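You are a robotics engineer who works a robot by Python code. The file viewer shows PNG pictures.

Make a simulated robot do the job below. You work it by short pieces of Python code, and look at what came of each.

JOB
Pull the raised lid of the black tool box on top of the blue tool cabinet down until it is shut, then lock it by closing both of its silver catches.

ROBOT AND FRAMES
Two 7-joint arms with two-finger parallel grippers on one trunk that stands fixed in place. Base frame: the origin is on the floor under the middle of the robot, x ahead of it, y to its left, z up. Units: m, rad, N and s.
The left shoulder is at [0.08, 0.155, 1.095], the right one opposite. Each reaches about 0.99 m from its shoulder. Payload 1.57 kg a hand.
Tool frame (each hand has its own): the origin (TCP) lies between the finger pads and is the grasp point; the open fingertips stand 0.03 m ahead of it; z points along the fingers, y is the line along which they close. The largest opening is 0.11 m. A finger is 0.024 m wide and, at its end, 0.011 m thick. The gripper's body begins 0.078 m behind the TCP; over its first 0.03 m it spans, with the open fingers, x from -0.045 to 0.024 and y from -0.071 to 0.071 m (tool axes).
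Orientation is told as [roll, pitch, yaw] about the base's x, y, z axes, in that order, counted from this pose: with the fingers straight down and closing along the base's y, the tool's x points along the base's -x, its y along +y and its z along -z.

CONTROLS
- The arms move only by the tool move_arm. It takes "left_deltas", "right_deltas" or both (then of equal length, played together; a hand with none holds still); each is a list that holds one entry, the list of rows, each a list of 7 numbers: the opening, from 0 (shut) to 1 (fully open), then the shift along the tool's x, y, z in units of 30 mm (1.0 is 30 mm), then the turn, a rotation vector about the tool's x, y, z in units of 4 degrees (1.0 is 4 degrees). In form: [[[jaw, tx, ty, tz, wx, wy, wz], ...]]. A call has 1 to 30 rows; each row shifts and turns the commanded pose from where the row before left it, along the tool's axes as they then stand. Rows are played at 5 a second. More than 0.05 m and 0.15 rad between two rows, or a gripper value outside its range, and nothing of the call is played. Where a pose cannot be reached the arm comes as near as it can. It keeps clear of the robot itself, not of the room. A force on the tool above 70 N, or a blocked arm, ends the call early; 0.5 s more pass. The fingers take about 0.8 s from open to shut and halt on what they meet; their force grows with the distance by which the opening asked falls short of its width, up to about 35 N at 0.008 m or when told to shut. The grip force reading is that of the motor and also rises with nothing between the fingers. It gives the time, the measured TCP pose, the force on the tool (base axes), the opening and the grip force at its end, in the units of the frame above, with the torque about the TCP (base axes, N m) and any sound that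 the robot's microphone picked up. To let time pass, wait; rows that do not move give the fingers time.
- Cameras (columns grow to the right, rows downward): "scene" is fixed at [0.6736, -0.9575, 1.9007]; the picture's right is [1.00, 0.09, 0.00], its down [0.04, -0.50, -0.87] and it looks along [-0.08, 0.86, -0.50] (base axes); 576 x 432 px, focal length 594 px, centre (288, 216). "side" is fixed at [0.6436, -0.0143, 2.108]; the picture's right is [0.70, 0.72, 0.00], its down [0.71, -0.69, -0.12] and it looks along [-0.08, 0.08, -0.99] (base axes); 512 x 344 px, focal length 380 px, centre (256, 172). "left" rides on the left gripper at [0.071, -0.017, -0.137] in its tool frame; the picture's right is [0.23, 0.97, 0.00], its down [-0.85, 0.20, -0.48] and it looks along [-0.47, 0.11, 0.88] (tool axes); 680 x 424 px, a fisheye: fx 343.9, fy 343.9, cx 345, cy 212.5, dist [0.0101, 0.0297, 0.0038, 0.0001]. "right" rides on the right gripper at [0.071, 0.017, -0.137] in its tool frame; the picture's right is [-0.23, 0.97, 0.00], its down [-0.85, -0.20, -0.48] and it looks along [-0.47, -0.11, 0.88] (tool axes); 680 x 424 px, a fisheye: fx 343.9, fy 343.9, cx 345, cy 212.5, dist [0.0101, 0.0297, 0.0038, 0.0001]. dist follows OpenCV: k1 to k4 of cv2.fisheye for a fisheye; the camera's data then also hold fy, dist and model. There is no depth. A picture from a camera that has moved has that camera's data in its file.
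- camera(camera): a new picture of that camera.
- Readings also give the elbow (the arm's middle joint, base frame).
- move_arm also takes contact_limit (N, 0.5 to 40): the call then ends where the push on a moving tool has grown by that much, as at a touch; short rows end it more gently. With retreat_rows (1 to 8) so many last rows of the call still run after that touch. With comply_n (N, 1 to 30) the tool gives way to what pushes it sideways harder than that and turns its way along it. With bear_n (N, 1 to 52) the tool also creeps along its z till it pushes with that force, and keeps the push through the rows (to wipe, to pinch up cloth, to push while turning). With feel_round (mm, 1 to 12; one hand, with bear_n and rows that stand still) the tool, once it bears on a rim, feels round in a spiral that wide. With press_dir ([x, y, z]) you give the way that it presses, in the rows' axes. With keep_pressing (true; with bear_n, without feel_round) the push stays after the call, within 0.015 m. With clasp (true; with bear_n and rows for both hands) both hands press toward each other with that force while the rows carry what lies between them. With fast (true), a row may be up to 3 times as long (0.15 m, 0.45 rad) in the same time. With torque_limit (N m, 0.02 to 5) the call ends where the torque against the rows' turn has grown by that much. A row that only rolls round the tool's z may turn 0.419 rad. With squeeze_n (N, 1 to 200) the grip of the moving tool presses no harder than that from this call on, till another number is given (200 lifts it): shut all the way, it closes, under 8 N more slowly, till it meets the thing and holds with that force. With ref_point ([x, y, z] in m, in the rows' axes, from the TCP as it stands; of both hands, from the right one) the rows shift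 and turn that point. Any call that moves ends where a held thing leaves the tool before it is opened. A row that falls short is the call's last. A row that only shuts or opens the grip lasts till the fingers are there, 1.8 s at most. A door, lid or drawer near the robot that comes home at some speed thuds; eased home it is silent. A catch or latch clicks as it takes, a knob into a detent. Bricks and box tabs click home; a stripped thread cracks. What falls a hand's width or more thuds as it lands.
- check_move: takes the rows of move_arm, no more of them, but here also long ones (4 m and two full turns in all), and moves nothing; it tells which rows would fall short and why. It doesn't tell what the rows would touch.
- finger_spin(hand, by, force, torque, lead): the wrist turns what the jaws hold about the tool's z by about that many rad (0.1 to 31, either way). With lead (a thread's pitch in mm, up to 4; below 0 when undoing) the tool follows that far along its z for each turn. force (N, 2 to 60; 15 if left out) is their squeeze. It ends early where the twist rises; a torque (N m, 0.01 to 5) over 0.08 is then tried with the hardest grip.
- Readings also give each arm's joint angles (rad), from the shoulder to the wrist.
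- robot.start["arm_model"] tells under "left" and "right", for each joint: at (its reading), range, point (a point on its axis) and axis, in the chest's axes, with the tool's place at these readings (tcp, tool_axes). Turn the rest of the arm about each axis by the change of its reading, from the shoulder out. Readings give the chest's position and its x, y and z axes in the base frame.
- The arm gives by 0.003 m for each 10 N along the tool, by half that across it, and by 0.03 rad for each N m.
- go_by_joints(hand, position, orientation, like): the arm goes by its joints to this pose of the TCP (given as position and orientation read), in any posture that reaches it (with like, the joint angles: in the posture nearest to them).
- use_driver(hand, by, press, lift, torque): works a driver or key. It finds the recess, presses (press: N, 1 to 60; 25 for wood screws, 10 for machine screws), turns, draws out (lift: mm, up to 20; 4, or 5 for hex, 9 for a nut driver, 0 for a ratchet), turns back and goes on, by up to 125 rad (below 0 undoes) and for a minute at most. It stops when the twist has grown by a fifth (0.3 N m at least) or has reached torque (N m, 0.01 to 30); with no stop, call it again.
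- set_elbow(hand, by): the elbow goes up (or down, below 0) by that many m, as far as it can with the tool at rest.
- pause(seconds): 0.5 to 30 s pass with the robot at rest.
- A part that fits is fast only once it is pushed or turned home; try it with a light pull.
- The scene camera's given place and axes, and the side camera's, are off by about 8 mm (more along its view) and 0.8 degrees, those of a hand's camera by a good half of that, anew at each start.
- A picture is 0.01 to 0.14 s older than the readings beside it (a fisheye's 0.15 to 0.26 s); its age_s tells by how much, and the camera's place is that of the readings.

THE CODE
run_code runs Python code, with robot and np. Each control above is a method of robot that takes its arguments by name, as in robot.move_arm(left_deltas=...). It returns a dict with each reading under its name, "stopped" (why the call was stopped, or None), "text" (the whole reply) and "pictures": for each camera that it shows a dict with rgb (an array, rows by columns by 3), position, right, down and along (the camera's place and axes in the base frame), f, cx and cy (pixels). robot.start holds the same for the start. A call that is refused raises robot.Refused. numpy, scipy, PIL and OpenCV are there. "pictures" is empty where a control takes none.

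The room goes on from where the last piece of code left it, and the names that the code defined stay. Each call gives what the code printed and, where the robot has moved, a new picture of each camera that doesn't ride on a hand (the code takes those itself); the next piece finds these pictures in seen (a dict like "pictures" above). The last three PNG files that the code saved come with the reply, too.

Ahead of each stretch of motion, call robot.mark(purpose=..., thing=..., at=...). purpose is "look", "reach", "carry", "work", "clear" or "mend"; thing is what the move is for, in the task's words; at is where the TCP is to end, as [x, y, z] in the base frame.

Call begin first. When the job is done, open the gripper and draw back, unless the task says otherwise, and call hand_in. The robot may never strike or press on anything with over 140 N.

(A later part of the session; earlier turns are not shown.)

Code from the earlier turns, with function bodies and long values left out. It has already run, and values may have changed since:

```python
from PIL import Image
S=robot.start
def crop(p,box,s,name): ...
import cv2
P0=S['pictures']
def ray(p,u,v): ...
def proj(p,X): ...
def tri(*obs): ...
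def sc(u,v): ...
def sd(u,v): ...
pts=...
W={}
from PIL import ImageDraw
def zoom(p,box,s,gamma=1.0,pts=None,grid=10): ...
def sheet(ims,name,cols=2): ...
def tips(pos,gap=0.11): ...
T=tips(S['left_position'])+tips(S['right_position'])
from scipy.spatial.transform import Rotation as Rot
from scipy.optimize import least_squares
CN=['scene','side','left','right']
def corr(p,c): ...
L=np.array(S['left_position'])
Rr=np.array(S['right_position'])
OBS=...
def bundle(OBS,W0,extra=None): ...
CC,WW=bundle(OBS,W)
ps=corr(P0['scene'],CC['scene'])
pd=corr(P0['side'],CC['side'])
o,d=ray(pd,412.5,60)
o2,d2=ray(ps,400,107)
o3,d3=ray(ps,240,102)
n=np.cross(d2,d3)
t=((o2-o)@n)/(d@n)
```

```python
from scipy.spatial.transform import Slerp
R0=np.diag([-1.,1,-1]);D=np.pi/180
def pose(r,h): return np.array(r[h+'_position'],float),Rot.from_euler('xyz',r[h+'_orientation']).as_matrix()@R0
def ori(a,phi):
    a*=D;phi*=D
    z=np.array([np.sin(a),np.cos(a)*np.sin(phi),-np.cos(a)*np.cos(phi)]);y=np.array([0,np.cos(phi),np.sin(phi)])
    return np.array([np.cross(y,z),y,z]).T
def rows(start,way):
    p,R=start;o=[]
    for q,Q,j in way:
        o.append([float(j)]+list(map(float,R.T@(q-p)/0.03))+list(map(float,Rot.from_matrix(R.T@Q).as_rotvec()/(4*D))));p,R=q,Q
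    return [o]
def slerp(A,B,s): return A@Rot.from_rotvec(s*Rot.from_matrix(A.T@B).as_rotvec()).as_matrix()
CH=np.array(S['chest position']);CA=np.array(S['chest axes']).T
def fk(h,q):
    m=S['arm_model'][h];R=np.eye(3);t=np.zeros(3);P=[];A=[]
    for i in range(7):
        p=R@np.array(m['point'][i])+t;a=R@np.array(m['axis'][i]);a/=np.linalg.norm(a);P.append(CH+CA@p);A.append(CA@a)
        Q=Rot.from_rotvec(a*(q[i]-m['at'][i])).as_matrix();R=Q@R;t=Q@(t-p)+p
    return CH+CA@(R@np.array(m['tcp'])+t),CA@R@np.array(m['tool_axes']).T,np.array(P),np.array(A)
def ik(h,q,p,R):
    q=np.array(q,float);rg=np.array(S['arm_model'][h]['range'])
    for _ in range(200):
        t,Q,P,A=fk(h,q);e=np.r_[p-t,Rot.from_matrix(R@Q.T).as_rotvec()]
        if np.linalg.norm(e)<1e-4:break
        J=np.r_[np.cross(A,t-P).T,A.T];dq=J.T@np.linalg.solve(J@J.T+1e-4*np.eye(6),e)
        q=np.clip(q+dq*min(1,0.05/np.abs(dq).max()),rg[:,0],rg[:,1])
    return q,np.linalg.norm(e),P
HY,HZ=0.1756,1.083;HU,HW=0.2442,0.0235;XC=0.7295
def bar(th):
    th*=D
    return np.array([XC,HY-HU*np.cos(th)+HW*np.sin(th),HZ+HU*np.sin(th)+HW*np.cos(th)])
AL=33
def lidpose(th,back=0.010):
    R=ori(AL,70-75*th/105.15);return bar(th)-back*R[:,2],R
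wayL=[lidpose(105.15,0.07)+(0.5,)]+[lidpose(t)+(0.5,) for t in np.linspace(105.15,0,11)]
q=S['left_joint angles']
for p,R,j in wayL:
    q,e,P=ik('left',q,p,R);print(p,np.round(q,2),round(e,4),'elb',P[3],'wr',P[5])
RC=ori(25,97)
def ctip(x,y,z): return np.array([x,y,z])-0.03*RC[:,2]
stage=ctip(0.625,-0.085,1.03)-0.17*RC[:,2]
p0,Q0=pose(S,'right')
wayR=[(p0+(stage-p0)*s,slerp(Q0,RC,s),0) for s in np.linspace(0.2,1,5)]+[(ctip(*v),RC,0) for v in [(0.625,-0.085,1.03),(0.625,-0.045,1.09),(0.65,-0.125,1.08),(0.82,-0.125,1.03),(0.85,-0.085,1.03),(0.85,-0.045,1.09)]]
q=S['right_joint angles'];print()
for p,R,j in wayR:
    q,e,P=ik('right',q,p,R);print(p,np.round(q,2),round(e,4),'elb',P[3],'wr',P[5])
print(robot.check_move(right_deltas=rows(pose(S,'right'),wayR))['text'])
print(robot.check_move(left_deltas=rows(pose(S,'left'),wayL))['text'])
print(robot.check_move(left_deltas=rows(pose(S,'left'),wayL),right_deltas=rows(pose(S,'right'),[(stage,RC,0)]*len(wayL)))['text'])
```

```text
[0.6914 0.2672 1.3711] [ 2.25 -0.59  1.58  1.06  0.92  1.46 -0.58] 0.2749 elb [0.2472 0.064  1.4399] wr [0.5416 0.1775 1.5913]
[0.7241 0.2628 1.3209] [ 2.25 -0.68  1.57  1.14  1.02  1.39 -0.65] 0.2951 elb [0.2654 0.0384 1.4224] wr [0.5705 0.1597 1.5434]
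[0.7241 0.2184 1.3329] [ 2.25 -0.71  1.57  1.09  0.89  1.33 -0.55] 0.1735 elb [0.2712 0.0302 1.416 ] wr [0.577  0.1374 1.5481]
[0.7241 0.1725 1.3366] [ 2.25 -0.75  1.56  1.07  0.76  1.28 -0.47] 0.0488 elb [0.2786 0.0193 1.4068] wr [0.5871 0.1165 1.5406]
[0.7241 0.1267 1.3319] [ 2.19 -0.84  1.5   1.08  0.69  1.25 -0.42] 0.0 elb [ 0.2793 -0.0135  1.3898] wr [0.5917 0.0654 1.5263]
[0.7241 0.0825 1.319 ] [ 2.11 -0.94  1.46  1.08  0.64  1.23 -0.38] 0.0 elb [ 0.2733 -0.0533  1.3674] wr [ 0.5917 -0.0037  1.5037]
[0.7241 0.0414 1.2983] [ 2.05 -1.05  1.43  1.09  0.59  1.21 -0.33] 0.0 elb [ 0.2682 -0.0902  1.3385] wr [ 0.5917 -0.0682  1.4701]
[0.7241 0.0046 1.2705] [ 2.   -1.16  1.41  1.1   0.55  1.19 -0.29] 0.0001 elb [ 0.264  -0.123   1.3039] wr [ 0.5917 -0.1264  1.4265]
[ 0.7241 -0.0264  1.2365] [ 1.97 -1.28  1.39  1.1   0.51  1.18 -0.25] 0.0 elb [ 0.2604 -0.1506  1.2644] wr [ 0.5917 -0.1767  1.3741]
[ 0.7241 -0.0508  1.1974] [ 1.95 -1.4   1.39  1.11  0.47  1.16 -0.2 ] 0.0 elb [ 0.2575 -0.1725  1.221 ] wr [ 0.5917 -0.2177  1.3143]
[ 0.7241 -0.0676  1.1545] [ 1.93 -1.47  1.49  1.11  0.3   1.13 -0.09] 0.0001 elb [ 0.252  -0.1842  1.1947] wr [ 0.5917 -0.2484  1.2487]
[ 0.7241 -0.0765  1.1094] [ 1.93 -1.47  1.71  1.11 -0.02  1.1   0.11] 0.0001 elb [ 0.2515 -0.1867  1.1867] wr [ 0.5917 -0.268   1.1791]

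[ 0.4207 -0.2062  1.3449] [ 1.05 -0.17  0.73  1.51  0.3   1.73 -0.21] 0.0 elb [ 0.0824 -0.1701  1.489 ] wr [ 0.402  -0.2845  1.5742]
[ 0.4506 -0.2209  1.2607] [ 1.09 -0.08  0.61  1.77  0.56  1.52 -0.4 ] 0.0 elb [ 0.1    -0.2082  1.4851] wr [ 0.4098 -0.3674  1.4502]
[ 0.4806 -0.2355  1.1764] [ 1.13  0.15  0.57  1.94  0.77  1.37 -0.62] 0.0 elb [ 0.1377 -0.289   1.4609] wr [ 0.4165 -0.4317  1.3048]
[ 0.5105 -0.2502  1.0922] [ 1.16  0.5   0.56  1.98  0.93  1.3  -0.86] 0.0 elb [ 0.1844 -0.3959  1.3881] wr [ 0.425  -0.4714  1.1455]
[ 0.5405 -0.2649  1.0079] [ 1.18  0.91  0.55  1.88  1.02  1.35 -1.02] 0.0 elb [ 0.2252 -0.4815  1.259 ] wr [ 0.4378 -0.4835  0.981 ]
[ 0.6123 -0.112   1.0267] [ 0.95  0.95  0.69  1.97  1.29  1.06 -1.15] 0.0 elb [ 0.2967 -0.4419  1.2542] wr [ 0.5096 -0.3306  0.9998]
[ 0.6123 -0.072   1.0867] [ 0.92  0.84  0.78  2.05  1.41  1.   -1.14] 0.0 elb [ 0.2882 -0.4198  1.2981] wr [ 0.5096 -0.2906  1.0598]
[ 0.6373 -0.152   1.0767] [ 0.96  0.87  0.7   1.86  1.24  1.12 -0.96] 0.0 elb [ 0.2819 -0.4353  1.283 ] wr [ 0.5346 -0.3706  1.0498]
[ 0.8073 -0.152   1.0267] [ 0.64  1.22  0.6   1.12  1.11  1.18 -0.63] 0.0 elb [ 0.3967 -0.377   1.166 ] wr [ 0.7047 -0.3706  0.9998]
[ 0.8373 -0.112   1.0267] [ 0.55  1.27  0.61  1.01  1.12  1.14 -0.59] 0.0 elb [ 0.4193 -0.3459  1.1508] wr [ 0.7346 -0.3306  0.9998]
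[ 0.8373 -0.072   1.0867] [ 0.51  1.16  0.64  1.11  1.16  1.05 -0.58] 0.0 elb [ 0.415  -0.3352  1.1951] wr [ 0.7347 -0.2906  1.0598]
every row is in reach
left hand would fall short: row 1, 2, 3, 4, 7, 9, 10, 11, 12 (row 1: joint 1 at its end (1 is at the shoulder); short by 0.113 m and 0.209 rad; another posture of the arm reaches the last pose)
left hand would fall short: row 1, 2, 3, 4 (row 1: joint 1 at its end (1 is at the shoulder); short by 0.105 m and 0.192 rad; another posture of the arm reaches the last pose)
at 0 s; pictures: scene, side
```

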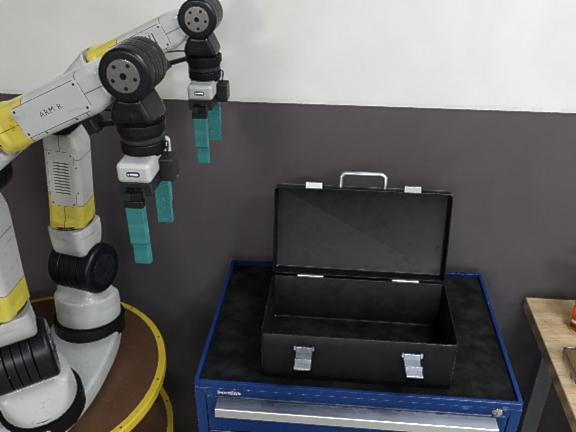

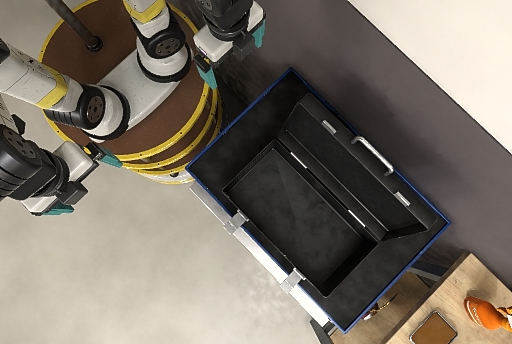

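```python
def ease(s): return s*s*(3-2*s)
pL,QL=pose(S,'left')
pre,Rpre=lidpose(105.15,0.07)
def bez(P,s):
    P=[np.array(p,float) for p in P]
    while len(P)>1:P=[a+(b-a)*s for a,b in zip(P,P[1:])]
    return P[0]
for ctrl in ([0.5,0.25,1.43],[0.45,0.265,1.43],[0.42,0.28,1.43]):
    app=[(bez([pL,ctrl,pre-0.07*Rpre[:,2]+[-0.03,0,0],pre],s),slerp(QL,Rpre,min(1,s*1.2)),0.5) for s in np.linspace(0,1,15)[1:]]
    way=app+wayL[1:]
    q=S['left_joint angles']
    print(ctrl)
    for i,(p,R,j) in enumerate(way):
        q,e,P=ik('left',q,p,R)
        if i%2==0:print(p,np.round(q,2),round(e,4),'elb',P[3],'wr',P[5])
    print(robot.check_move(left_deltas=rows(pose(S,'left'),way),right_deltas=rows(pose(S,'right'),[(stage,RC,0)]*len(way)))['text'])
```

```text
[0.5, 0.25, 1.43]
[0.4245 0.1799 1.4284] [ 1.45 -0.06  1.54  1.14 -0.1   1.97  0.05] 0.0 elb [0.1152 0.1906 1.4862] wr [0.4123 0.1818 1.671 ]
[0.4684 0.2099 1.4284] [ 1.9  -0.17  1.71  1.07  0.07  1.87 -0.16] 0.0 elb [0.1394 0.1621 1.4848] wr [0.4324 0.2152 1.6687]
[0.5134 0.2329 1.4267] [ 2.17 -0.25  1.79  1.02  0.22  1.79 -0.27] 0.0001 elb [0.1695 0.1516 1.479 ] wr [0.4539 0.2415 1.6621]
[0.5581 0.2495 1.4222] [ 2.25 -0.42  1.57  0.98  0.55  1.75 -0.45] 0.0513 elb [0.2098 0.1149 1.465 ] wr [0.4754 0.243  1.6534]
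[0.601  0.2605 1.414 ] [ 2.25 -0.46  1.57  0.99  0.68  1.65 -0.5 ] 0.1421 elb [0.2204 0.1008 1.4593] wr [0.493  0.2233 1.6412]
[0.6408 0.2664 1.4012] [ 2.25 -0.5   1.57  1.04  0.79  1.52 -0.54] 0.1801 elb [0.2283 0.09   1.4543] wr [0.5098 0.2164 1.6193]
[0.676  0.2679 1.3827] [ 2.25 -0.56  1.57  1.06  0.89  1.48 -0.57] 0.2451 elb [0.2415 0.072  1.4447] wr [0.5309 0.1915 1.6009]
[0.7241 0.2628 1.3209] [ 2.25 -0.68  1.57  1.14  1.02  1.39 -0.65] 0.2951 elb [0.2655 0.0383 1.4223] wr [0.5705 0.1597 1.5434]
[0.7241 0.1725 1.3366] [ 2.25 -0.75  1.56  1.07  0.76  1.28 -0.47] 0.0488 elb [0.2786 0.0193 1.4068] wr [0.5871 0.1165 1.5406]
[0.7241 0.0825 1.319 ] [ 2.11 -0.94  1.46  1.08  0.64  1.23 -0.38] 0.0 elb [ 0.2733 -0.0533  1.3674] wr [ 0.5917 -0.0037  1.5037]
[0.7241 0.0046 1.2705] [ 2.   -1.16  1.41  1.1   0.55  1.19 -0.29] 0.0001 elb [ 0.264  -0.123   1.3039] wr [ 0.5917 -0.1264  1.4265]
[ 0.7241 -0.0508  1.1974] [ 1.95 -1.4   1.39  1.11  0.47  1.16 -0.2 ] 0.0 elb [ 0.2575 -0.1725  1.221 ] wr [ 0.5917 -0.2177  1.3143]
[ 0.7241 -0.0765  1.1094] [ 1.93 -1.47  1.71  1.11 -0.02  1.1   0.11] 0.0001 elb [ 0.2515 -0.1867  1.1867] wr [ 0.5917 -0.268   1.1791]
left hand would fall short: row 7, 8, 9, 10, 11, 12, 13, 14, 15, 16, 17 (row 7: joint 1 at its end (1 is at the shoulder); short by 0.01 m and 0.017 rad; another posture of the arm reaches the last pose)
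[0.45, 0.265, 1.43]
[0.4152 0.1826 1.4284] [ 1.29 -0.12  1.28  1.16 -0.03  1.96 -0.03] 0.0 elb [0.1049 0.1725 1.4882] wr [0.4031 0.1846 1.6711]
[0.4485 0.2159 1.4284] [ 1.32 -0.03  1.35  1.13 -0.12  1.87 -0.02] 0.0 elb [0.1153 0.206  1.4846] wr [0.4125 0.2212 1.6687]
[0.4912 0.2395 1.4267] [ 1.17  0.14  1.4   1.09 -0.32  1.79  0.1 ] 0.0 elb [0.1388 0.2589 1.4711] wr [0.4318 0.2481 1.6621]
[0.5393 0.2552 1.4222] [ 1.03  0.24  1.35  1.04 -0.44  1.7   0.13] 0.0 elb [0.1652 0.2841 1.458 ] wr [0.4569 0.2668 1.6505]
[0.5887 0.2641 1.414 ] [ 0.93  0.32  1.31  1.02 -0.52  1.59  0.15] 0.0 elb [0.1893 0.299  1.4458] wr [0.4842 0.2785 1.633 ]
[0.6354 0.268  1.4012] [ 0.89  0.38  1.29  1.03 -0.58  1.45  0.17] 0.0 elb [0.2069 0.3096 1.4352] wr [0.5098 0.2849 1.6086]
[0.6753 0.2681 1.3827] [ 0.79  0.46  1.24  1.   -0.65  1.39  0.19] 0.0 elb [0.236  0.3149 1.4203] wr [0.5429 0.2858 1.5858]
[0.7241 0.2628 1.3209] [ 0.72  0.56  1.18  1.05 -0.73  1.28  0.24] 0.0001 elb [0.2683 0.3243 1.3976] wr [0.5917 0.2805 1.5239]
[0.7241 0.1725 1.3366] [ 0.39  0.52  1.03  1.07 -0.98  1.38  0.38] 0.0 elb [0.2877 0.2588 1.4138] wr [0.5917 0.1371 1.5373]
[0.7241 0.0825 1.319 ] [ 0.07  0.59  0.9   1.08 -1.24  1.52  0.5 ] 0.0 elb [0.318  0.1918 1.4071] wr [ 0.5917 -0.0037  1.5037]
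[0.7241 0.0046 1.2705] [-0.19  0.72  0.77  1.1  -1.46  1.65  0.59] 0.0 elb [0.3496 0.122  1.3804] wr [ 0.5917 -0.1264  1.4266]
[ 0.7241 -0.0508  1.1974] [-0.36  0.89  0.64  1.11 -1.62  1.75  0.64] 0.0 elb [0.3761 0.057  1.3355] wr [ 0.5917 -0.2177  1.3143]
[ 0.7241 -0.0765  1.1094] [-0.46  1.08  0.51  1.11 -1.75  1.83  0.68] 0.0 elb [0.3967 0.0061 1.2752] wr [ 0.5917 -0.268   1.1791]
every row is in reach
[0.42, 0.28, 1.43]
[0.4097 0.1854 1.4284] [ 1.26 -0.15  1.19  1.18 -0.01  1.96 -0.07] 0.0 elb [0.0997 0.1643 1.4888] wr [0.3975 0.1874 1.6711]
[0.4366 0.2218 1.4284] [ 1.26 -0.11  1.14  1.16 -0.02  1.86 -0.12] 0.0 elb [0.1046 0.1813 1.4878] wr [0.4006 0.2272 1.6687]
[0.4779 0.2462 1.4267] [ 1.25  0.02  1.25  1.12 -0.14  1.76 -0.05] 0.0 elb [0.1204 0.2245 1.4812] wr [0.4185 0.2548 1.6621]
[0.5281 0.2608 1.4222] [ 1.09  0.17  1.28  1.08 -0.32  1.67  0.05] 0.0 elb [0.1478 0.2677 1.467 ] wr [0.4457 0.2724 1.6505]
[0.5813 0.2678 1.414 ] [ 0.96  0.27  1.25  1.04 -0.43  1.56  0.11] 0.0001 elb [0.1768 0.2897 1.4531] wr [0.4769 0.2822 1.6329]
[0.6321 0.2696 1.4012] [ 0.88  0.34  1.22  1.04 -0.51  1.43  0.14] 0.0 elb [0.1997 0.3021 1.441 ] wr [0.5066 0.2865 1.6086]
[0.6748 0.2683 1.3827] [ 0.77  0.43  1.16  1.   -0.6   1.38  0.17] 0.0 elb [0.2325 0.3086 1.4249] wr [0.5425 0.286  1.5858]
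[0.7241 0.2628 1.3209] [ 0.7   0.53  1.11  1.05 -0.68  1.26  0.21] 0.0001 elb [0.2656 0.3181 1.4026] wr [0.5917 0.2805 1.5239]
[0.7241 0.1725 1.3366] [ 0.37  0.5   0.97  1.07 -0.94  1.36  0.37] 0.0 elb [0.2844 0.254  1.4175] wr [0.5917 0.1371 1.5373]
[0.7241 0.0825 1.319 ] [ 0.05  0.57  0.85  1.08 -1.21  1.5   0.5 ] 0.0 elb [0.3145 0.1883 1.4102] wr [ 0.5917 -0.0037  1.5037]
[0.7241 0.0046 1.2705] [-0.21  0.71  0.72  1.1  -1.43  1.63  0.59] 0.0 elb [0.3461 0.1191 1.3833] wr [ 0.5917 -0.1264  1.4266]
[ 0.7241 -0.0508  1.1974] [-0.38  0.89  0.6   1.11 -1.59  1.73  0.65] 0.0 elb [0.3727 0.0541 1.3383] wr [ 0.5917 -0.2177  1.3143]
[ 0.7241 -0.0765  1.1094] [-0.47  1.08  0.47  1.11 -1.72  1.81  0.69] 0.0 elb [0.3936 0.003  1.2779] wr [ 0.5917 -0.268   1.1791]
every row is in reach
at 0 s; pictures: scene, side
```

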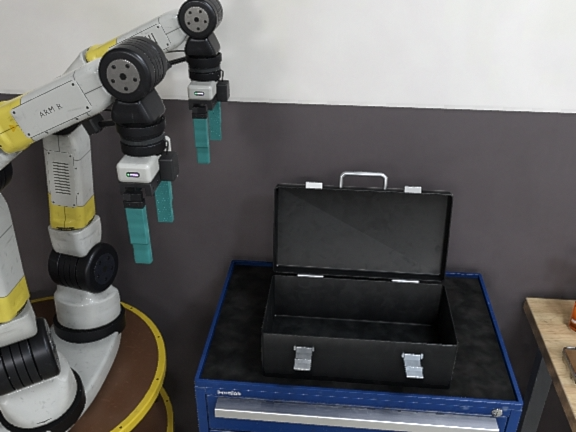

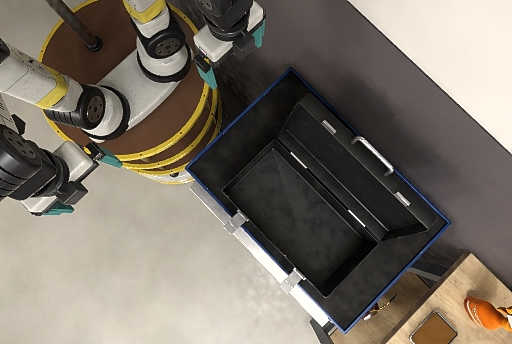

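```python
def lidpose(th,back=0.010):
    R=ori(AL,72-75*th/105.15);return bar(th)-back*R[:,2],R
pre,Rpre=lidpose(105.15,0.075)
qpre,e,P=ik('left',[0.2,0.4,0.4,1.0,-0.2,1.3,0],pre,Rpre);print(qpre,e)
q0=np.array(S['left_joint angles'])
for s in np.linspace(0,1,9):
    t,R,P,A=fk('left',q0+(qpre-q0)*s);print(t,R[:,2],R[:,1],'elb',P[3],'wr',P[5])
q=qpre
for th in np.linspace(105.15,0,8):
    q,e,P=ik('left',q,*lidpose(th));print(round(th),np.round(q,2),round(e,4),'elb',P[3],'wr',P[5])
def rpy(R): return list(map(float,Rot.from_matrix(R@R0.T).as_euler('xyz')))
print(pre,rpy(Rpre))
```

```text
[ 0.3092  0.3196  0.3518  0.9795 -0.2039  1.2811 -0.0377] 6.167500092303339e-07
[0.4005 0.1646 1.4294] [ 0.0024 -0.0002 -1.    ] [-0.0008  1.     -0.0002] elb [0.1022 0.1627 1.4887] wr [0.4    0.1646 1.6724]
[0.4259 0.1883 1.4349] [ 0.1114 -0.0381 -0.9931] [-0.0012  0.9993 -0.0385] elb [0.1044 0.186  1.4874] wr [0.3989 0.1976 1.6762]
[0.4556 0.211  1.4367] [ 0.2056 -0.07   -0.9761] [-0.0019  0.9974 -0.0719] elb [0.1121 0.2074 1.4846] wr [0.4057 0.228  1.6739]
[0.4893 0.2314 1.4345] [ 0.2857 -0.093  -0.9538] [-0.0032  0.9952 -0.098 ] elb [0.1247 0.2259 1.4805] wr [0.4199 0.254  1.6663]
[0.5262 0.2485 1.4283] [ 0.3534 -0.1053 -0.9295] [-0.0049  0.9934 -0.1144] elb [0.1415 0.2406 1.4752] wr [0.4403 0.2741 1.6542]
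[0.5656 0.2612 1.4185] [ 0.4108 -0.1061 -0.9056] [-0.0066  0.9928 -0.1194] elb [0.1619 0.2506 1.4689] wr [0.4658 0.2869 1.6385]
[0.6065 0.2686 1.4056] [ 0.46   -0.0956 -0.8828] [-0.0072  0.9938 -0.1114] elb [0.1847 0.2555 1.4618] wr [0.4947 0.2918 1.6201]
[0.6478 0.2702 1.3908] [ 0.5038 -0.0743 -0.8606] [-0.0055  0.996  -0.0892] elb [0.2091 0.2548 1.4542] wr [0.5254 0.2882 1.6   ]
[0.6887 0.2654 1.3754] [ 0.5446 -0.0439 -0.8375] [ 0.      0.9986 -0.0523] elb [0.2338 0.2483 1.4461] wr [0.5563 0.276  1.5789]
105 [ 0.31  0.38  0.34  1.06 -0.22  1.15 -0.02] 0.0 elb [0.254  0.2526 1.4353] wr [0.5917 0.2732 1.5245]
90 [ 0.08  0.37  0.3   1.07 -0.48  1.19  0.14] 0.0001 elb [0.2579 0.2146 1.4419] wr [0.5917 0.1711 1.5374]
75 [-0.14  0.42  0.26  1.08 -0.73  1.26  0.29] 0.0 elb [0.2697 0.1749 1.44  ] wr [0.5917 0.0684 1.5263]
60 [-0.32  0.5   0.22  1.09 -0.93  1.35  0.41] 0.0 elb [0.2867 0.1308 1.4297] wr [ 0.5917 -0.0292  1.4917]
45 [-0.47  0.61  0.17  1.1  -1.1   1.43  0.5 ] 0.0 elb [0.3052 0.083  1.4101] wr [ 0.5917 -0.1163  1.4353]
30 [-0.58  0.74  0.12  1.1  -1.22  1.5   0.57] 0.0 elb [0.3228 0.0351 1.3809] wr [ 0.5917 -0.188   1.3604]
15 [-0.66  0.89  0.06  1.1  -1.32  1.55  0.63] 0.0 elb [ 0.3388 -0.0092  1.3421] wr [ 0.5917 -0.2403  1.2709]
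0 [-0.7   1.04  0.    1.1  -1.4   1.6   0.67] 0.0 elb [ 0.353  -0.0459  1.2948] wr [ 0.5917 -0.2704  1.172 ]
[0.6887 0.2654 1.3754] [-0.06240796462943722, -0.5750689195480635, 0.03397428970870778]
at 0 s; pictures: none, as the robot has not moved
```

```python
robot.mark(purpose='reach',thing="handle of the tool box's lid",at=list(map(float,lidpose(105.15)[0])))
r=robot.go_by_joints(hand='left',position=list(map(float,pre)),orientation=rpy(Rpre),like=list(map(float,qpre)))
print(r['text'])
c=robot.camera(camera='left');pl1=c['pictures']['left']
hp=[WW[k] for k in('handleMid','hfootL','hfootR','keepL','keepR','h1a','h1b','h2a','h2b','rimFL','rimFR','rimBR')]
zoom(corr(pl1,CC['left']),(0,0,680,424),2,0.8,pts=hp,grid=50).save('a.png')
```

```text
clock: 3.2
left_position: [0.6877, 0.266, 1.3754]
left_orientation: [-0.063, -0.575, 0.033]
left_ft_force: [-0.2, -0.1, 0.3]
left_ft_torque: [0.0, -0.02, 0.0]
left_finger_gap: 0.1101
left_finger_force: 0.1
left_joint angles: [0.316, 0.305, 0.351, 0.995, -0.197, 1.278, -0.042]
left_elbow: [0.2296, 0.2465, 1.4529]
right_position: [0.3901, -0.1903, 1.4281]
right_orientation: [-0.002, -0.001, -0.001]
right_ft_force: [-1.0, 0.6, -0.2]
right_ft_torque: [-0.01, 0.0, -0.01]
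right_finger_gap: 0.1098
right_finger_force: 0.0
right_joint angles: [1.025, -0.143, 0.988, 1.199, -0.044, 2.012, -0.058]
right_elbow: [0.0899, -0.1701, 1.4878]
chest position: [0.0823, 0.0003, 1.0943]
chest axes: [[1.0, 0.0, -0.0025], [0.0, 1.0, -0.0003], [0.0025, 0.0003, 1.0]]
at 3 s; pictures: scene, side, a.png
```

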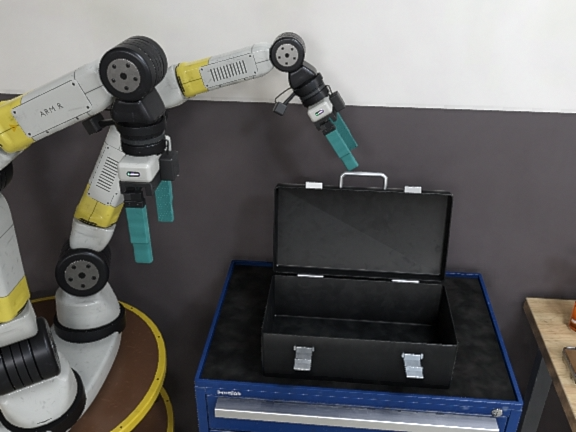

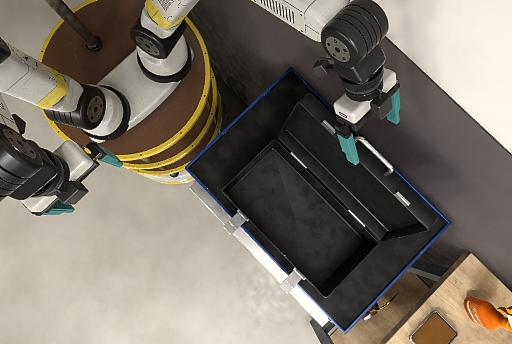

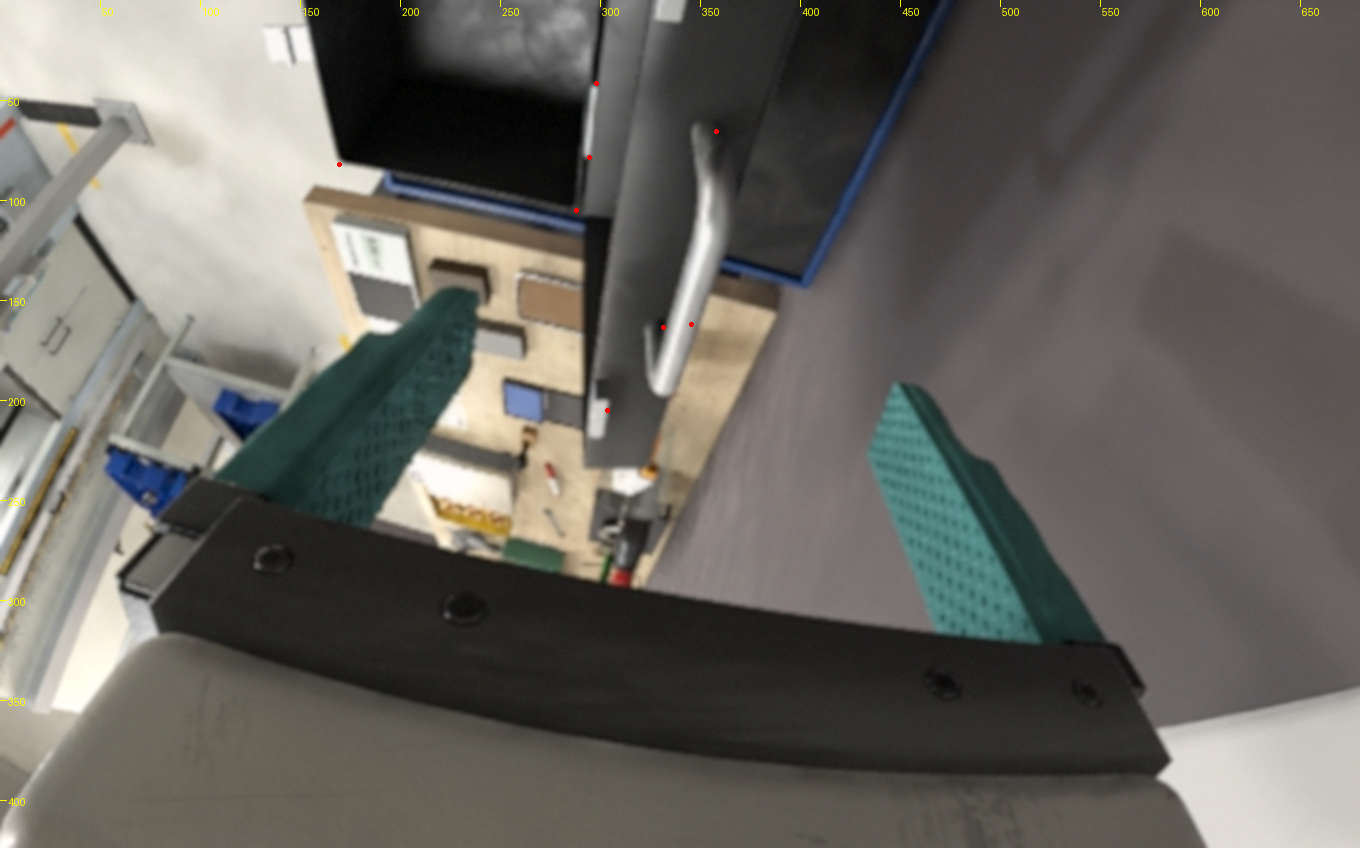

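```python
rL1=r
p,R=pose(r,'left')
def TL(v): return p+R@np.array(v)
OBS2=OBS+[('left',pl1,TL([0.0115,-0.055,0.029]),239.5,146,1.5),('left',pl1,TL([-0.0115,-0.055,0.029]),237,183,1.5),
('left',pl1,TL([0.0115,0.055,0.029]),447,191.5,1.5),('left',pl1,TL([-0.0115,0.055,0.029]),434,227,1.5),
('left',pl1,'hfootL',352.5,67,2),('left',pl1,'hfootR',327,163,2),('left',pl1,'keepR',299.5,205,2),
('left',pl1,'h2a',297.5,41.5,1),('left',pl1,'h2b',293.5,78,1),('left',pl1,'rimFR',169.5,80.5,1),('left',pl1,'rimBR',288,104,1),('left',pl1,'cabBR',403,142,1),('left',pl1,'lidR',292.5,233,1.5),
('left',pl1,'c2tipL',132,13,1.2),('left',pl1,'c2tipR',135,30,1.2),('left',pl1,'handleMid',341.5,162,2)]
CC,WW=bundle(OBS2,WW)
for k,v in CC.items():print(k,v)
for k,v in WW.items():print(k,v)
T=[TL([sx*0.012,sy*(0.055+t),0.03]) for sx in(-1,1) for sy in(-1,1) for t in(0,0.011)]
hp=list(WW.values())
sheet([zoom(corr(seen['scene'],CC['scene']),(300,110,400,210),6,pts=T+hp),zoom(corr(seen['side'],CC['side']),(320,90,420,190),6,pts=T+hp)],'b.png')
zoom(corr(pl1,CC['left']),(200,20,480,260),4,0.8,pts=hp+T,grid=20).save('a.png')
```

```text
rms 0.4225924306123096
scene [-0.003  -0.0001 -0.      0.0004 -0.0039 -0.0057]
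side [ 0.0006  0.0025 -0.0012  0.0007  0.0029  0.0034]
left [ 0.0023 -0.0019  0.0045  0.0035 -0.0032  0.    ]
right [-0.001   0.0016 -0.0051  0.0004  0.0009  0.0006]
rimFL [ 0.5349 -0.0301  1.083 ]
rimFR [ 0.9268 -0.0302  1.0829]
rimBL [0.5333 0.1706 1.083 ]
rimBR [0.9249 0.1717 1.0831]
h1a [0.5898 0.1768 1.0833]
h1b [0.6519 0.177  1.0834]
h2a [0.8092 0.1765 1.0833]
h2b [0.8711 0.1766 1.0834]
lidL [0.5351 0.2326 1.2834]
lidR [0.9263 0.2321 1.2834]
handleMid [0.7302 0.2623 1.314 ]
hfootL [0.6804 0.2537 1.2807]
hfootR [0.781  0.2534 1.2801]
keepL [0.6197 0.2383 1.2908]
keepR [0.8409 0.2376 1.2909]
c1pivL [ 0.6009 -0.0383  1.0537]
c1pivR [ 0.6407 -0.0377  1.0538]
c1tipL [ 0.6044 -0.0965  1.052 ]
c1tipR [ 0.6361 -0.0955  1.0514]
c2pivL [ 0.8215 -0.0371  1.0537]
c2pivR [ 0.8613 -0.0366  1.0537]
c2tipL [ 0.8252 -0.096   1.0515]
c2tipR [ 0.8564 -0.0967  1.0527]
cabBL [0.394  0.3866 0.9666]
cabBR [1.0661 0.3893 0.9666]
cabFL [ 0.396  -0.0621  0.9666]
at 3 s; pictures: b.png, a.png
```

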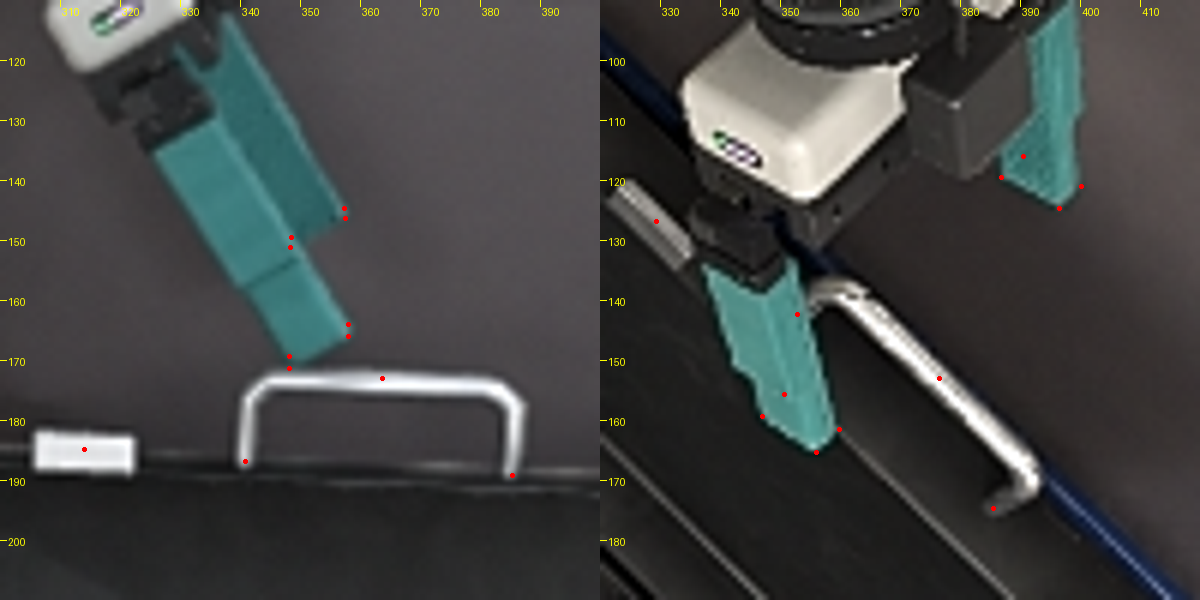

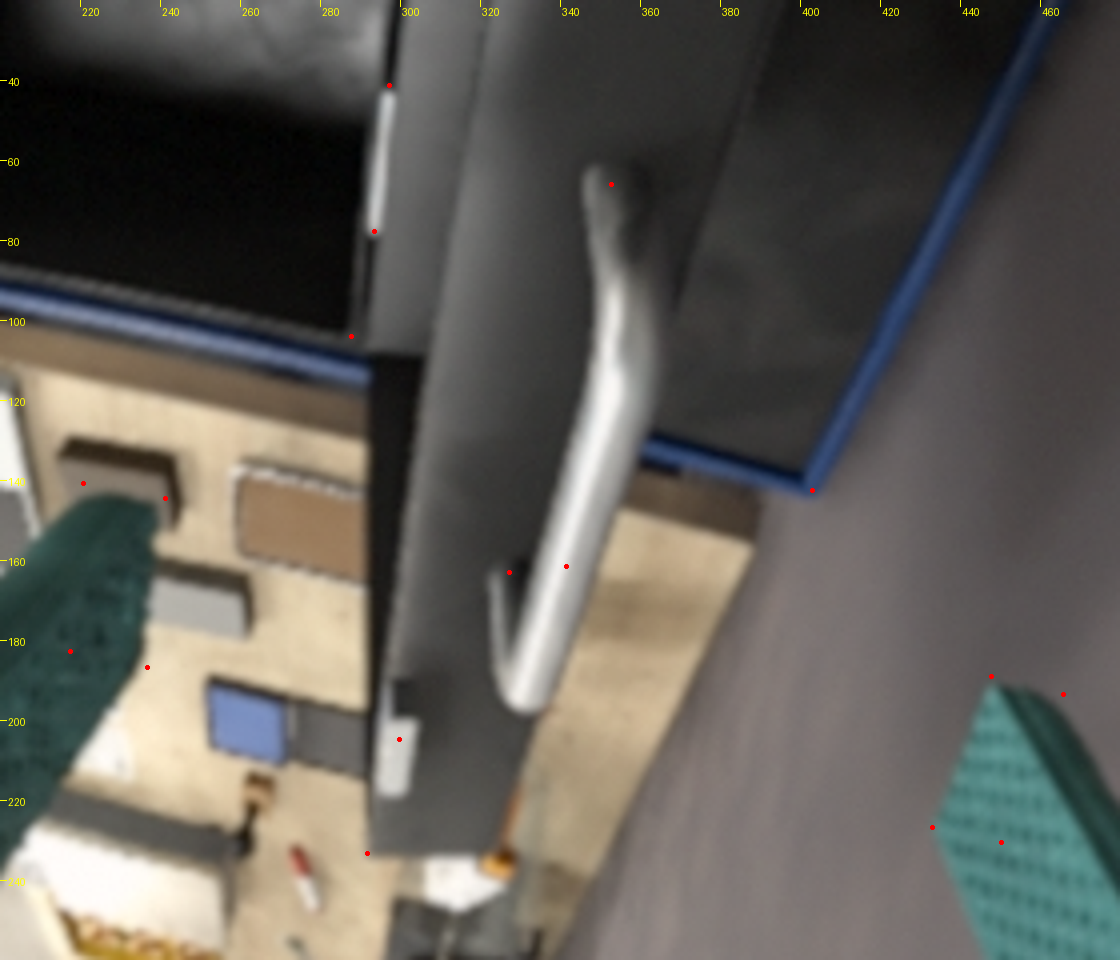

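```python
HY,HZ=0.1767,1.0834;HU,HW=0.2442,0.0217;XC=0.7303;TH0=105.3
g,Rg=lidpose(TH0)
p,R=pose(r,'left')
way=[(p+(g-p)*ease(s),slerp(R,Rg,s),1-0.8*s) for s in np.linspace(0,1,8)[1:]]+[(g,Rg,0.0)]
robot.mark(purpose='reach',thing="handle of the tool box's lid",at=list(map(float,g)))
r=robot.move_arm(left_deltas=rows((p,R),way),squeeze_n=14)
print(r['text'],g)
pl2=robot.camera(camera='left')['pictures']['left']
zoom(corr(pl2,CC['left']),(0,0,680,424),2,0.8,pts=[bar(TH0)],grid=50).save('a.png')
```

```text
clock: 9.0
left_position: [0.7264, 0.2627, 1.3201]
left_orientation: [-0.065, -0.572, 0.035]
left_ft_force: [-0.1, 2.0, 0.2]
left_ft_torque: [0.05, -0.03, -0.06]
left_finger_gap: 0.0101
left_finger_force: 18.9
left_joint angles: [0.302, 0.374, 0.333, 1.058, -0.215, 1.15, -0.024]
left_elbow: [0.2535, 0.2487, 1.4383]
right_position: [0.3903, -0.1901, 1.428]
right_orientation: [-0.002, -0.001, -0.001]
right_ft_force: [0.3, 0.2, 0.0]
right_ft_torque: [0.0, 0.0, 0.0]
right_finger_gap: 0.1098
right_finger_force: 0.1
right_joint angles: [1.025, -0.143, 0.988, 1.199, -0.044, 2.012, -0.059]
right_elbow: [0.0899, -0.1701, 1.4878]
left joints allow a turn about the tool's z of: [3.142, -3.142]
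chest position: [0.0824, 0.0005, 1.0943]
chest axes: [[1.0, 0.0001, -0.0027], [-0.0001, 1.0, -0.0004], [0.0027, 0.0004, 1.0]] [0.7249 0.2625 1.3216]
at 9 s; pictures: scene, side, a.png
```

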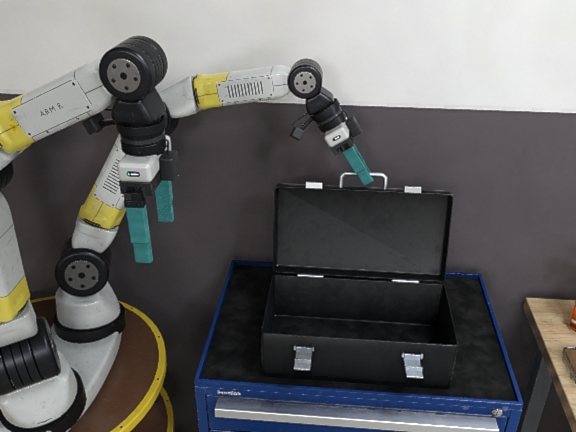

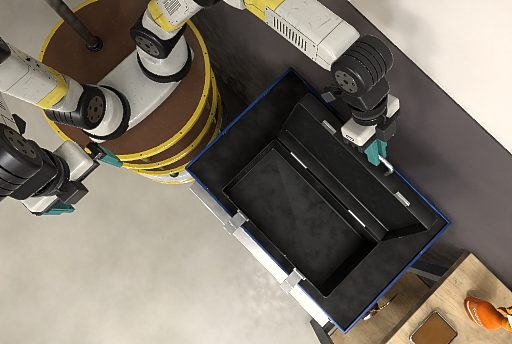

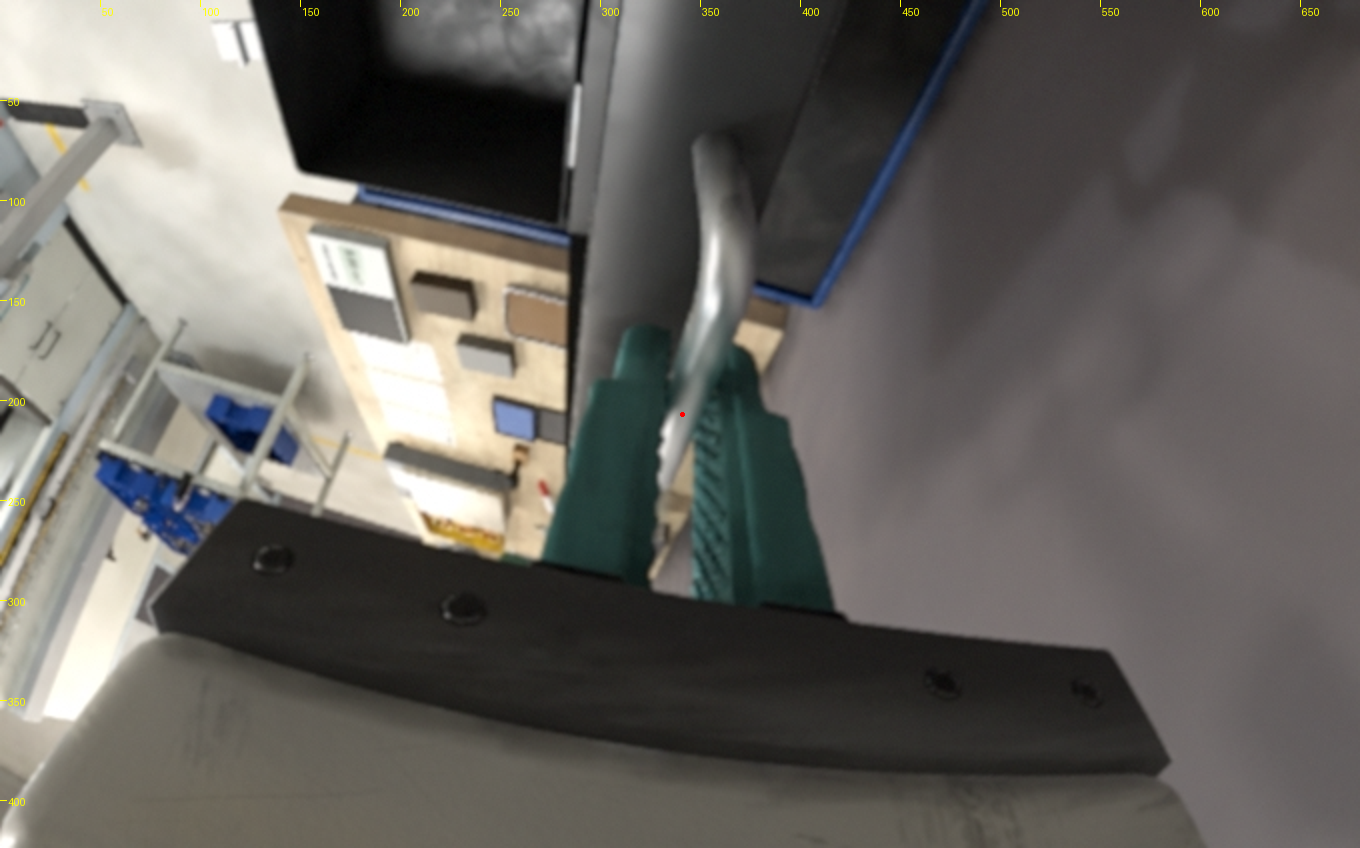

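```python
N=26
ss=np.linspace(0,1,N+1)[1:]
wl=[lidpose(TH0+(5-TH0)*ease(s))+(0.0,) for s in ss]
p0,Q0=pose(r,'right')
wr=[(p0+(stage-p0)*ease(min(1,s*1.15)),slerp(Q0,RC,ease(min(1,s*1.15))),max(0,1-2*s)) for s in ss]
a,b=rows(pose(r,'left'),wl),rows((p0,Q0),wr)
ck=robot.check_move(left_deltas=a,right_deltas=b)['text'];print(ck)
if 'every row' in ck:
    robot.mark(purpose='work',thing='lid of the black tool box',at=list(map(float,lidpose(0)[0])))
    r=robot.move_arm(left_deltas=a,right_deltas=b)
    print(r['text'],wl[-1][0],rpy(wl[-1][1]))
    pl3=robot.camera(camera='left')['pictures']['left'];pr3=robot.camera(camera='right')['pictures']['right']
    zoom(corr(pl3,CC['left']),(0,0,680,424),2,0.8,pts=[bar(5)],grid=50).save('a.png')
    zoom(corr(pr3,CC['right']),(0,0,680,424),2,0.8,pts=[v for k,v in WW.items() if k[0]=='c' or k[:4]=='rimF'],grid=50).save('b.png')
```

```text
every row is in reach
clock: 15.1
left_position: [0.7244, -0.0787, 1.1324]
left_orientation: [1.251, -0.203, -0.546]
left_ft_force: [1.2, -3.5, -1.2]
left_ft_torque: [0.03, 0.06, -0.13]
left_finger_gap: 0.0101
left_finger_force: 19.0
left_joint angles: [-0.703, 0.974, 0.007, 1.121, -1.36, 1.581, 0.661]
left_elbow: [0.3434, -0.0391, 1.3147]
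right_position: [0.5401, -0.2638, 1.0091]
right_orientation: [1.681, 0.05, -0.429]
right_ft_force: [-0.8, 0.2, 0.4]
right_ft_torque: [-0.01, 0.0, 0.02]
right_finger_gap: 0.0001
right_finger_force: 24.4
right_joint angles: [1.171, 0.894, 0.538, 1.904, 1.028, 1.353, -1.04]
right_elbow: [0.227, -0.4793, 1.2653]
left joints allow a turn about the tool's z of: [3.665, -2.269]
right joints allow a turn about the tool's z of: [4.189, -3.316]
chest position: [0.084, -0.003, 1.0939]
chest axes: [[1.0, 0.0, -0.0035], [0.0, 1.0, 0.0023], [0.0035, -0.0023, 1.0]] [ 0.7249 -0.0725  1.1294] [1.2507117614095802, -0.20155941324752535, -0.5433146569219163]
at 15 s; pictures: scene, side, a.png, b.png
```

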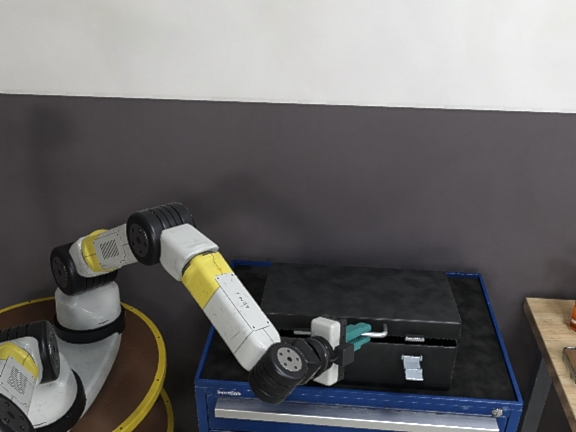

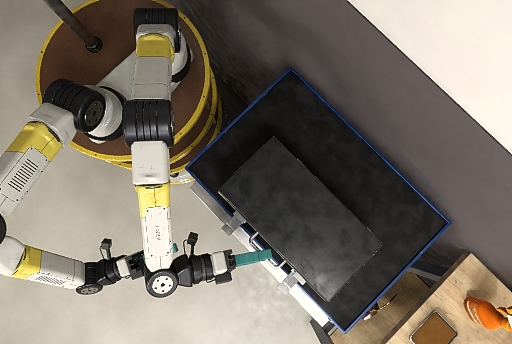

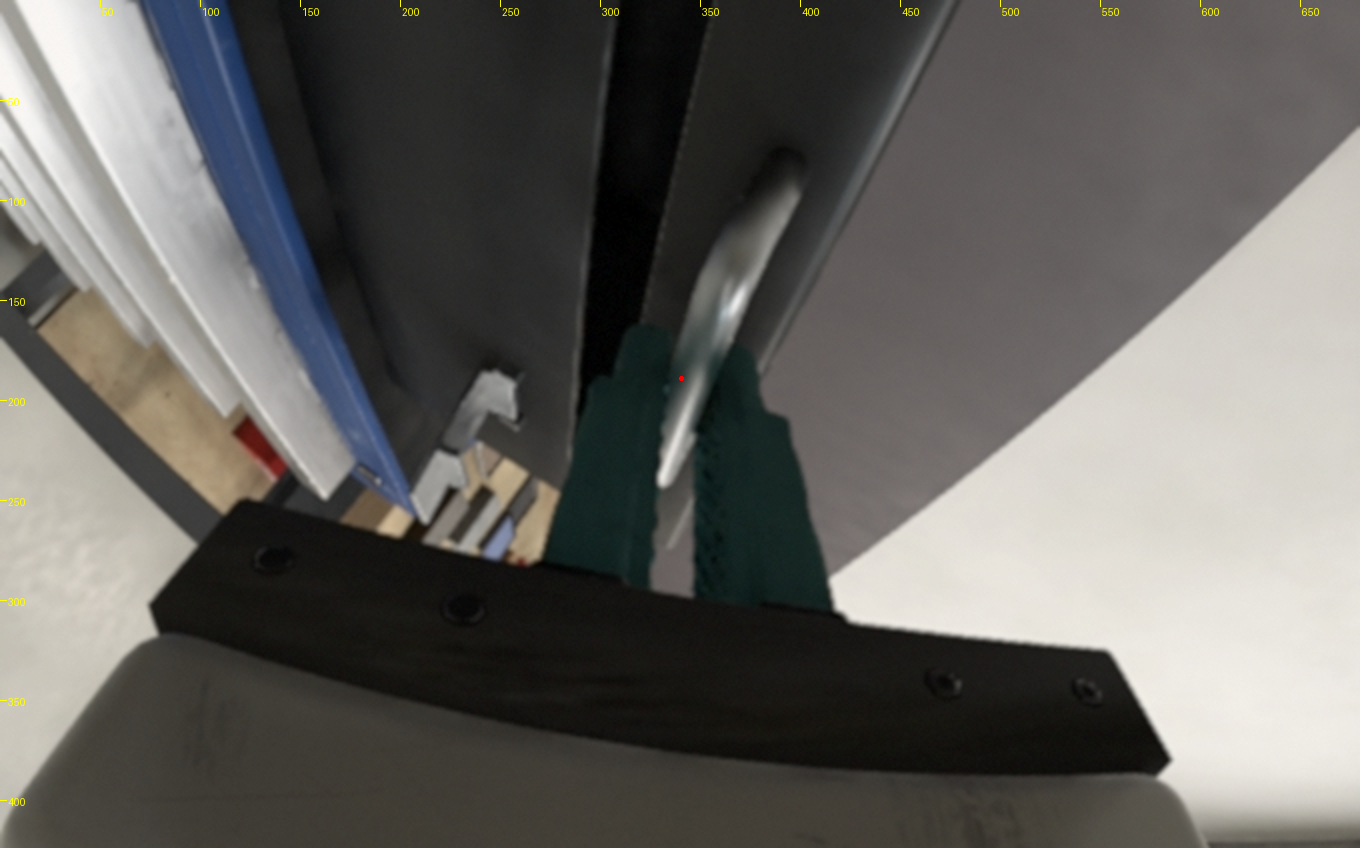

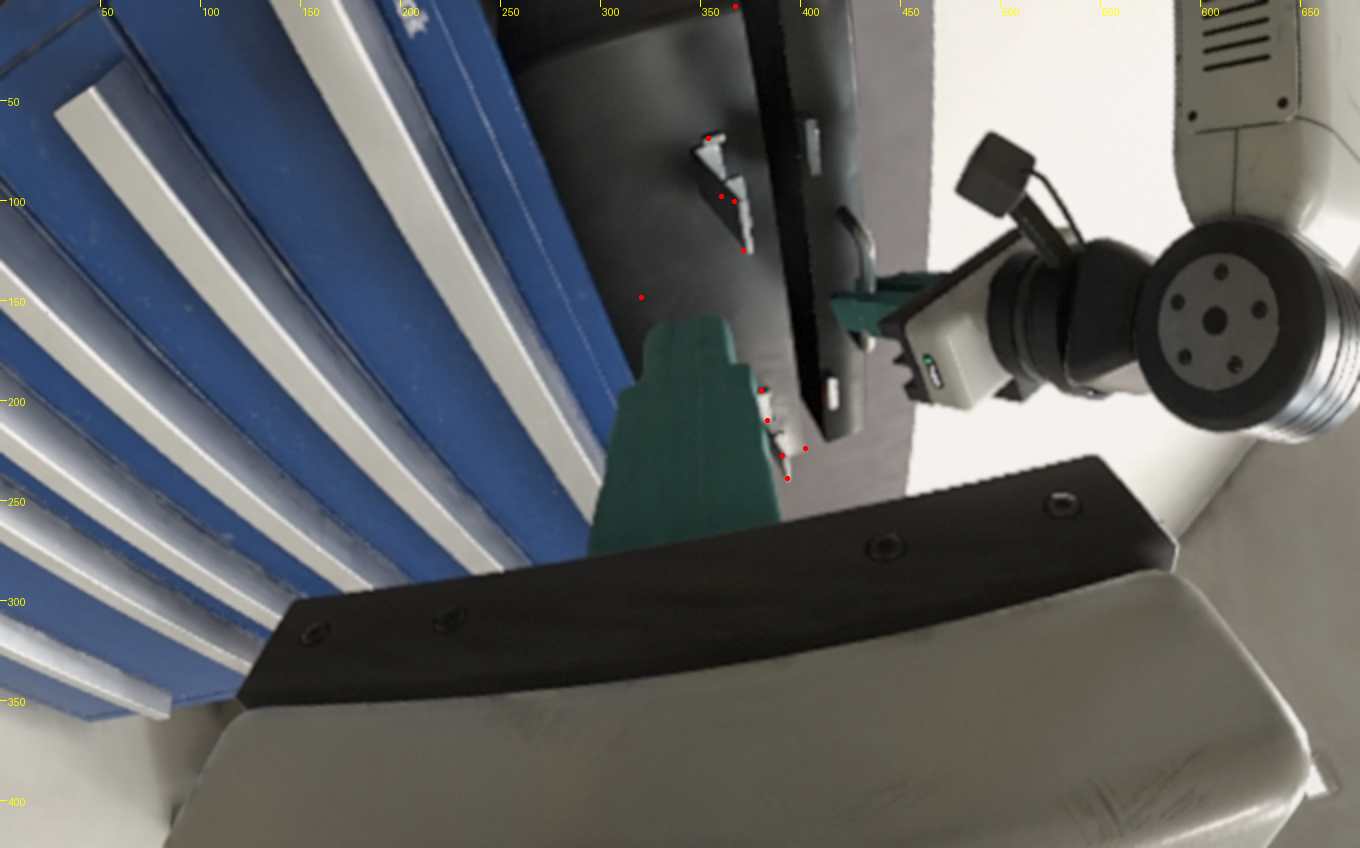

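```python
p,R=pose(r,'left')
way=[(p+bar(t)-bar(5.6),R,0.0) for t in np.linspace(5.6,-1.4,8)[1:]]
robot.mark(purpose='work',thing='lid of the black tool box',at=list(map(float,p+bar(0)-bar(5.6))))
r=robot.move_arm(left_deltas=rows((p,R),way),contact_limit=8)
print(r['text'],way[-1][0])
pl4=robot.camera(camera='left')['pictures']['left'];pr4=robot.camera(camera='right')['pictures']['right']
zoom(corr(pl4,CC['left']),(160,0,480,300),4,0.7,grid=20).save('a.png')
zoom(corr(pr4,CC['right']),(300,0,480,260),5,0.7,grid=20).save('b.png')
```

```text
clock: 17.1
left_position: [0.7243, -0.0814, 1.1122]
left_orientation: [1.255, -0.201, -0.546]
left_ft_force: [-2.4, 4.8, -2.8]
left_ft_torque: [0.0, 0.08, -0.01]
left_finger_gap: 0.0101
left_finger_force: 18.9
left_joint angles: [-0.709, 1.005, 0.0, 1.124, -1.356, 1.573, 0.691]
left_elbow: [0.3476, -0.0402, 1.3071]
right_position: [0.5403, -0.2637, 1.0091]
right_orientation: [1.681, 0.05, -0.429]
right_ft_force: [-0.5, 0.0, 0.9]
right_ft_torque: [0.01, -0.02, 0.0]
right_finger_gap: 0.0001
right_finger_force: 24.3
right_joint angles: [1.171, 0.895, 0.538, 1.902, 1.028, 1.354, -1.038]
right_elbow: [0.227, -0.4793, 1.2653]
left joints allow a turn about the tool's z of: [3.665, -2.269]
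chest position: [0.0824, -0.001, 1.0949]
chest axes: [[1.0, 0.0003, -0.0033], [-0.0003, 1.0, 0.0018], [0.0033, -0.0018, 1.0]]
stopped in row 7 (left hand): the force on the tool changed by as much as was asked; the commanded pose now lies on the row's line, as far along as the tool got [ 0.7244 -0.0824  1.1027]
at 17 s; pictures: scene, side, a.png, b.png
```

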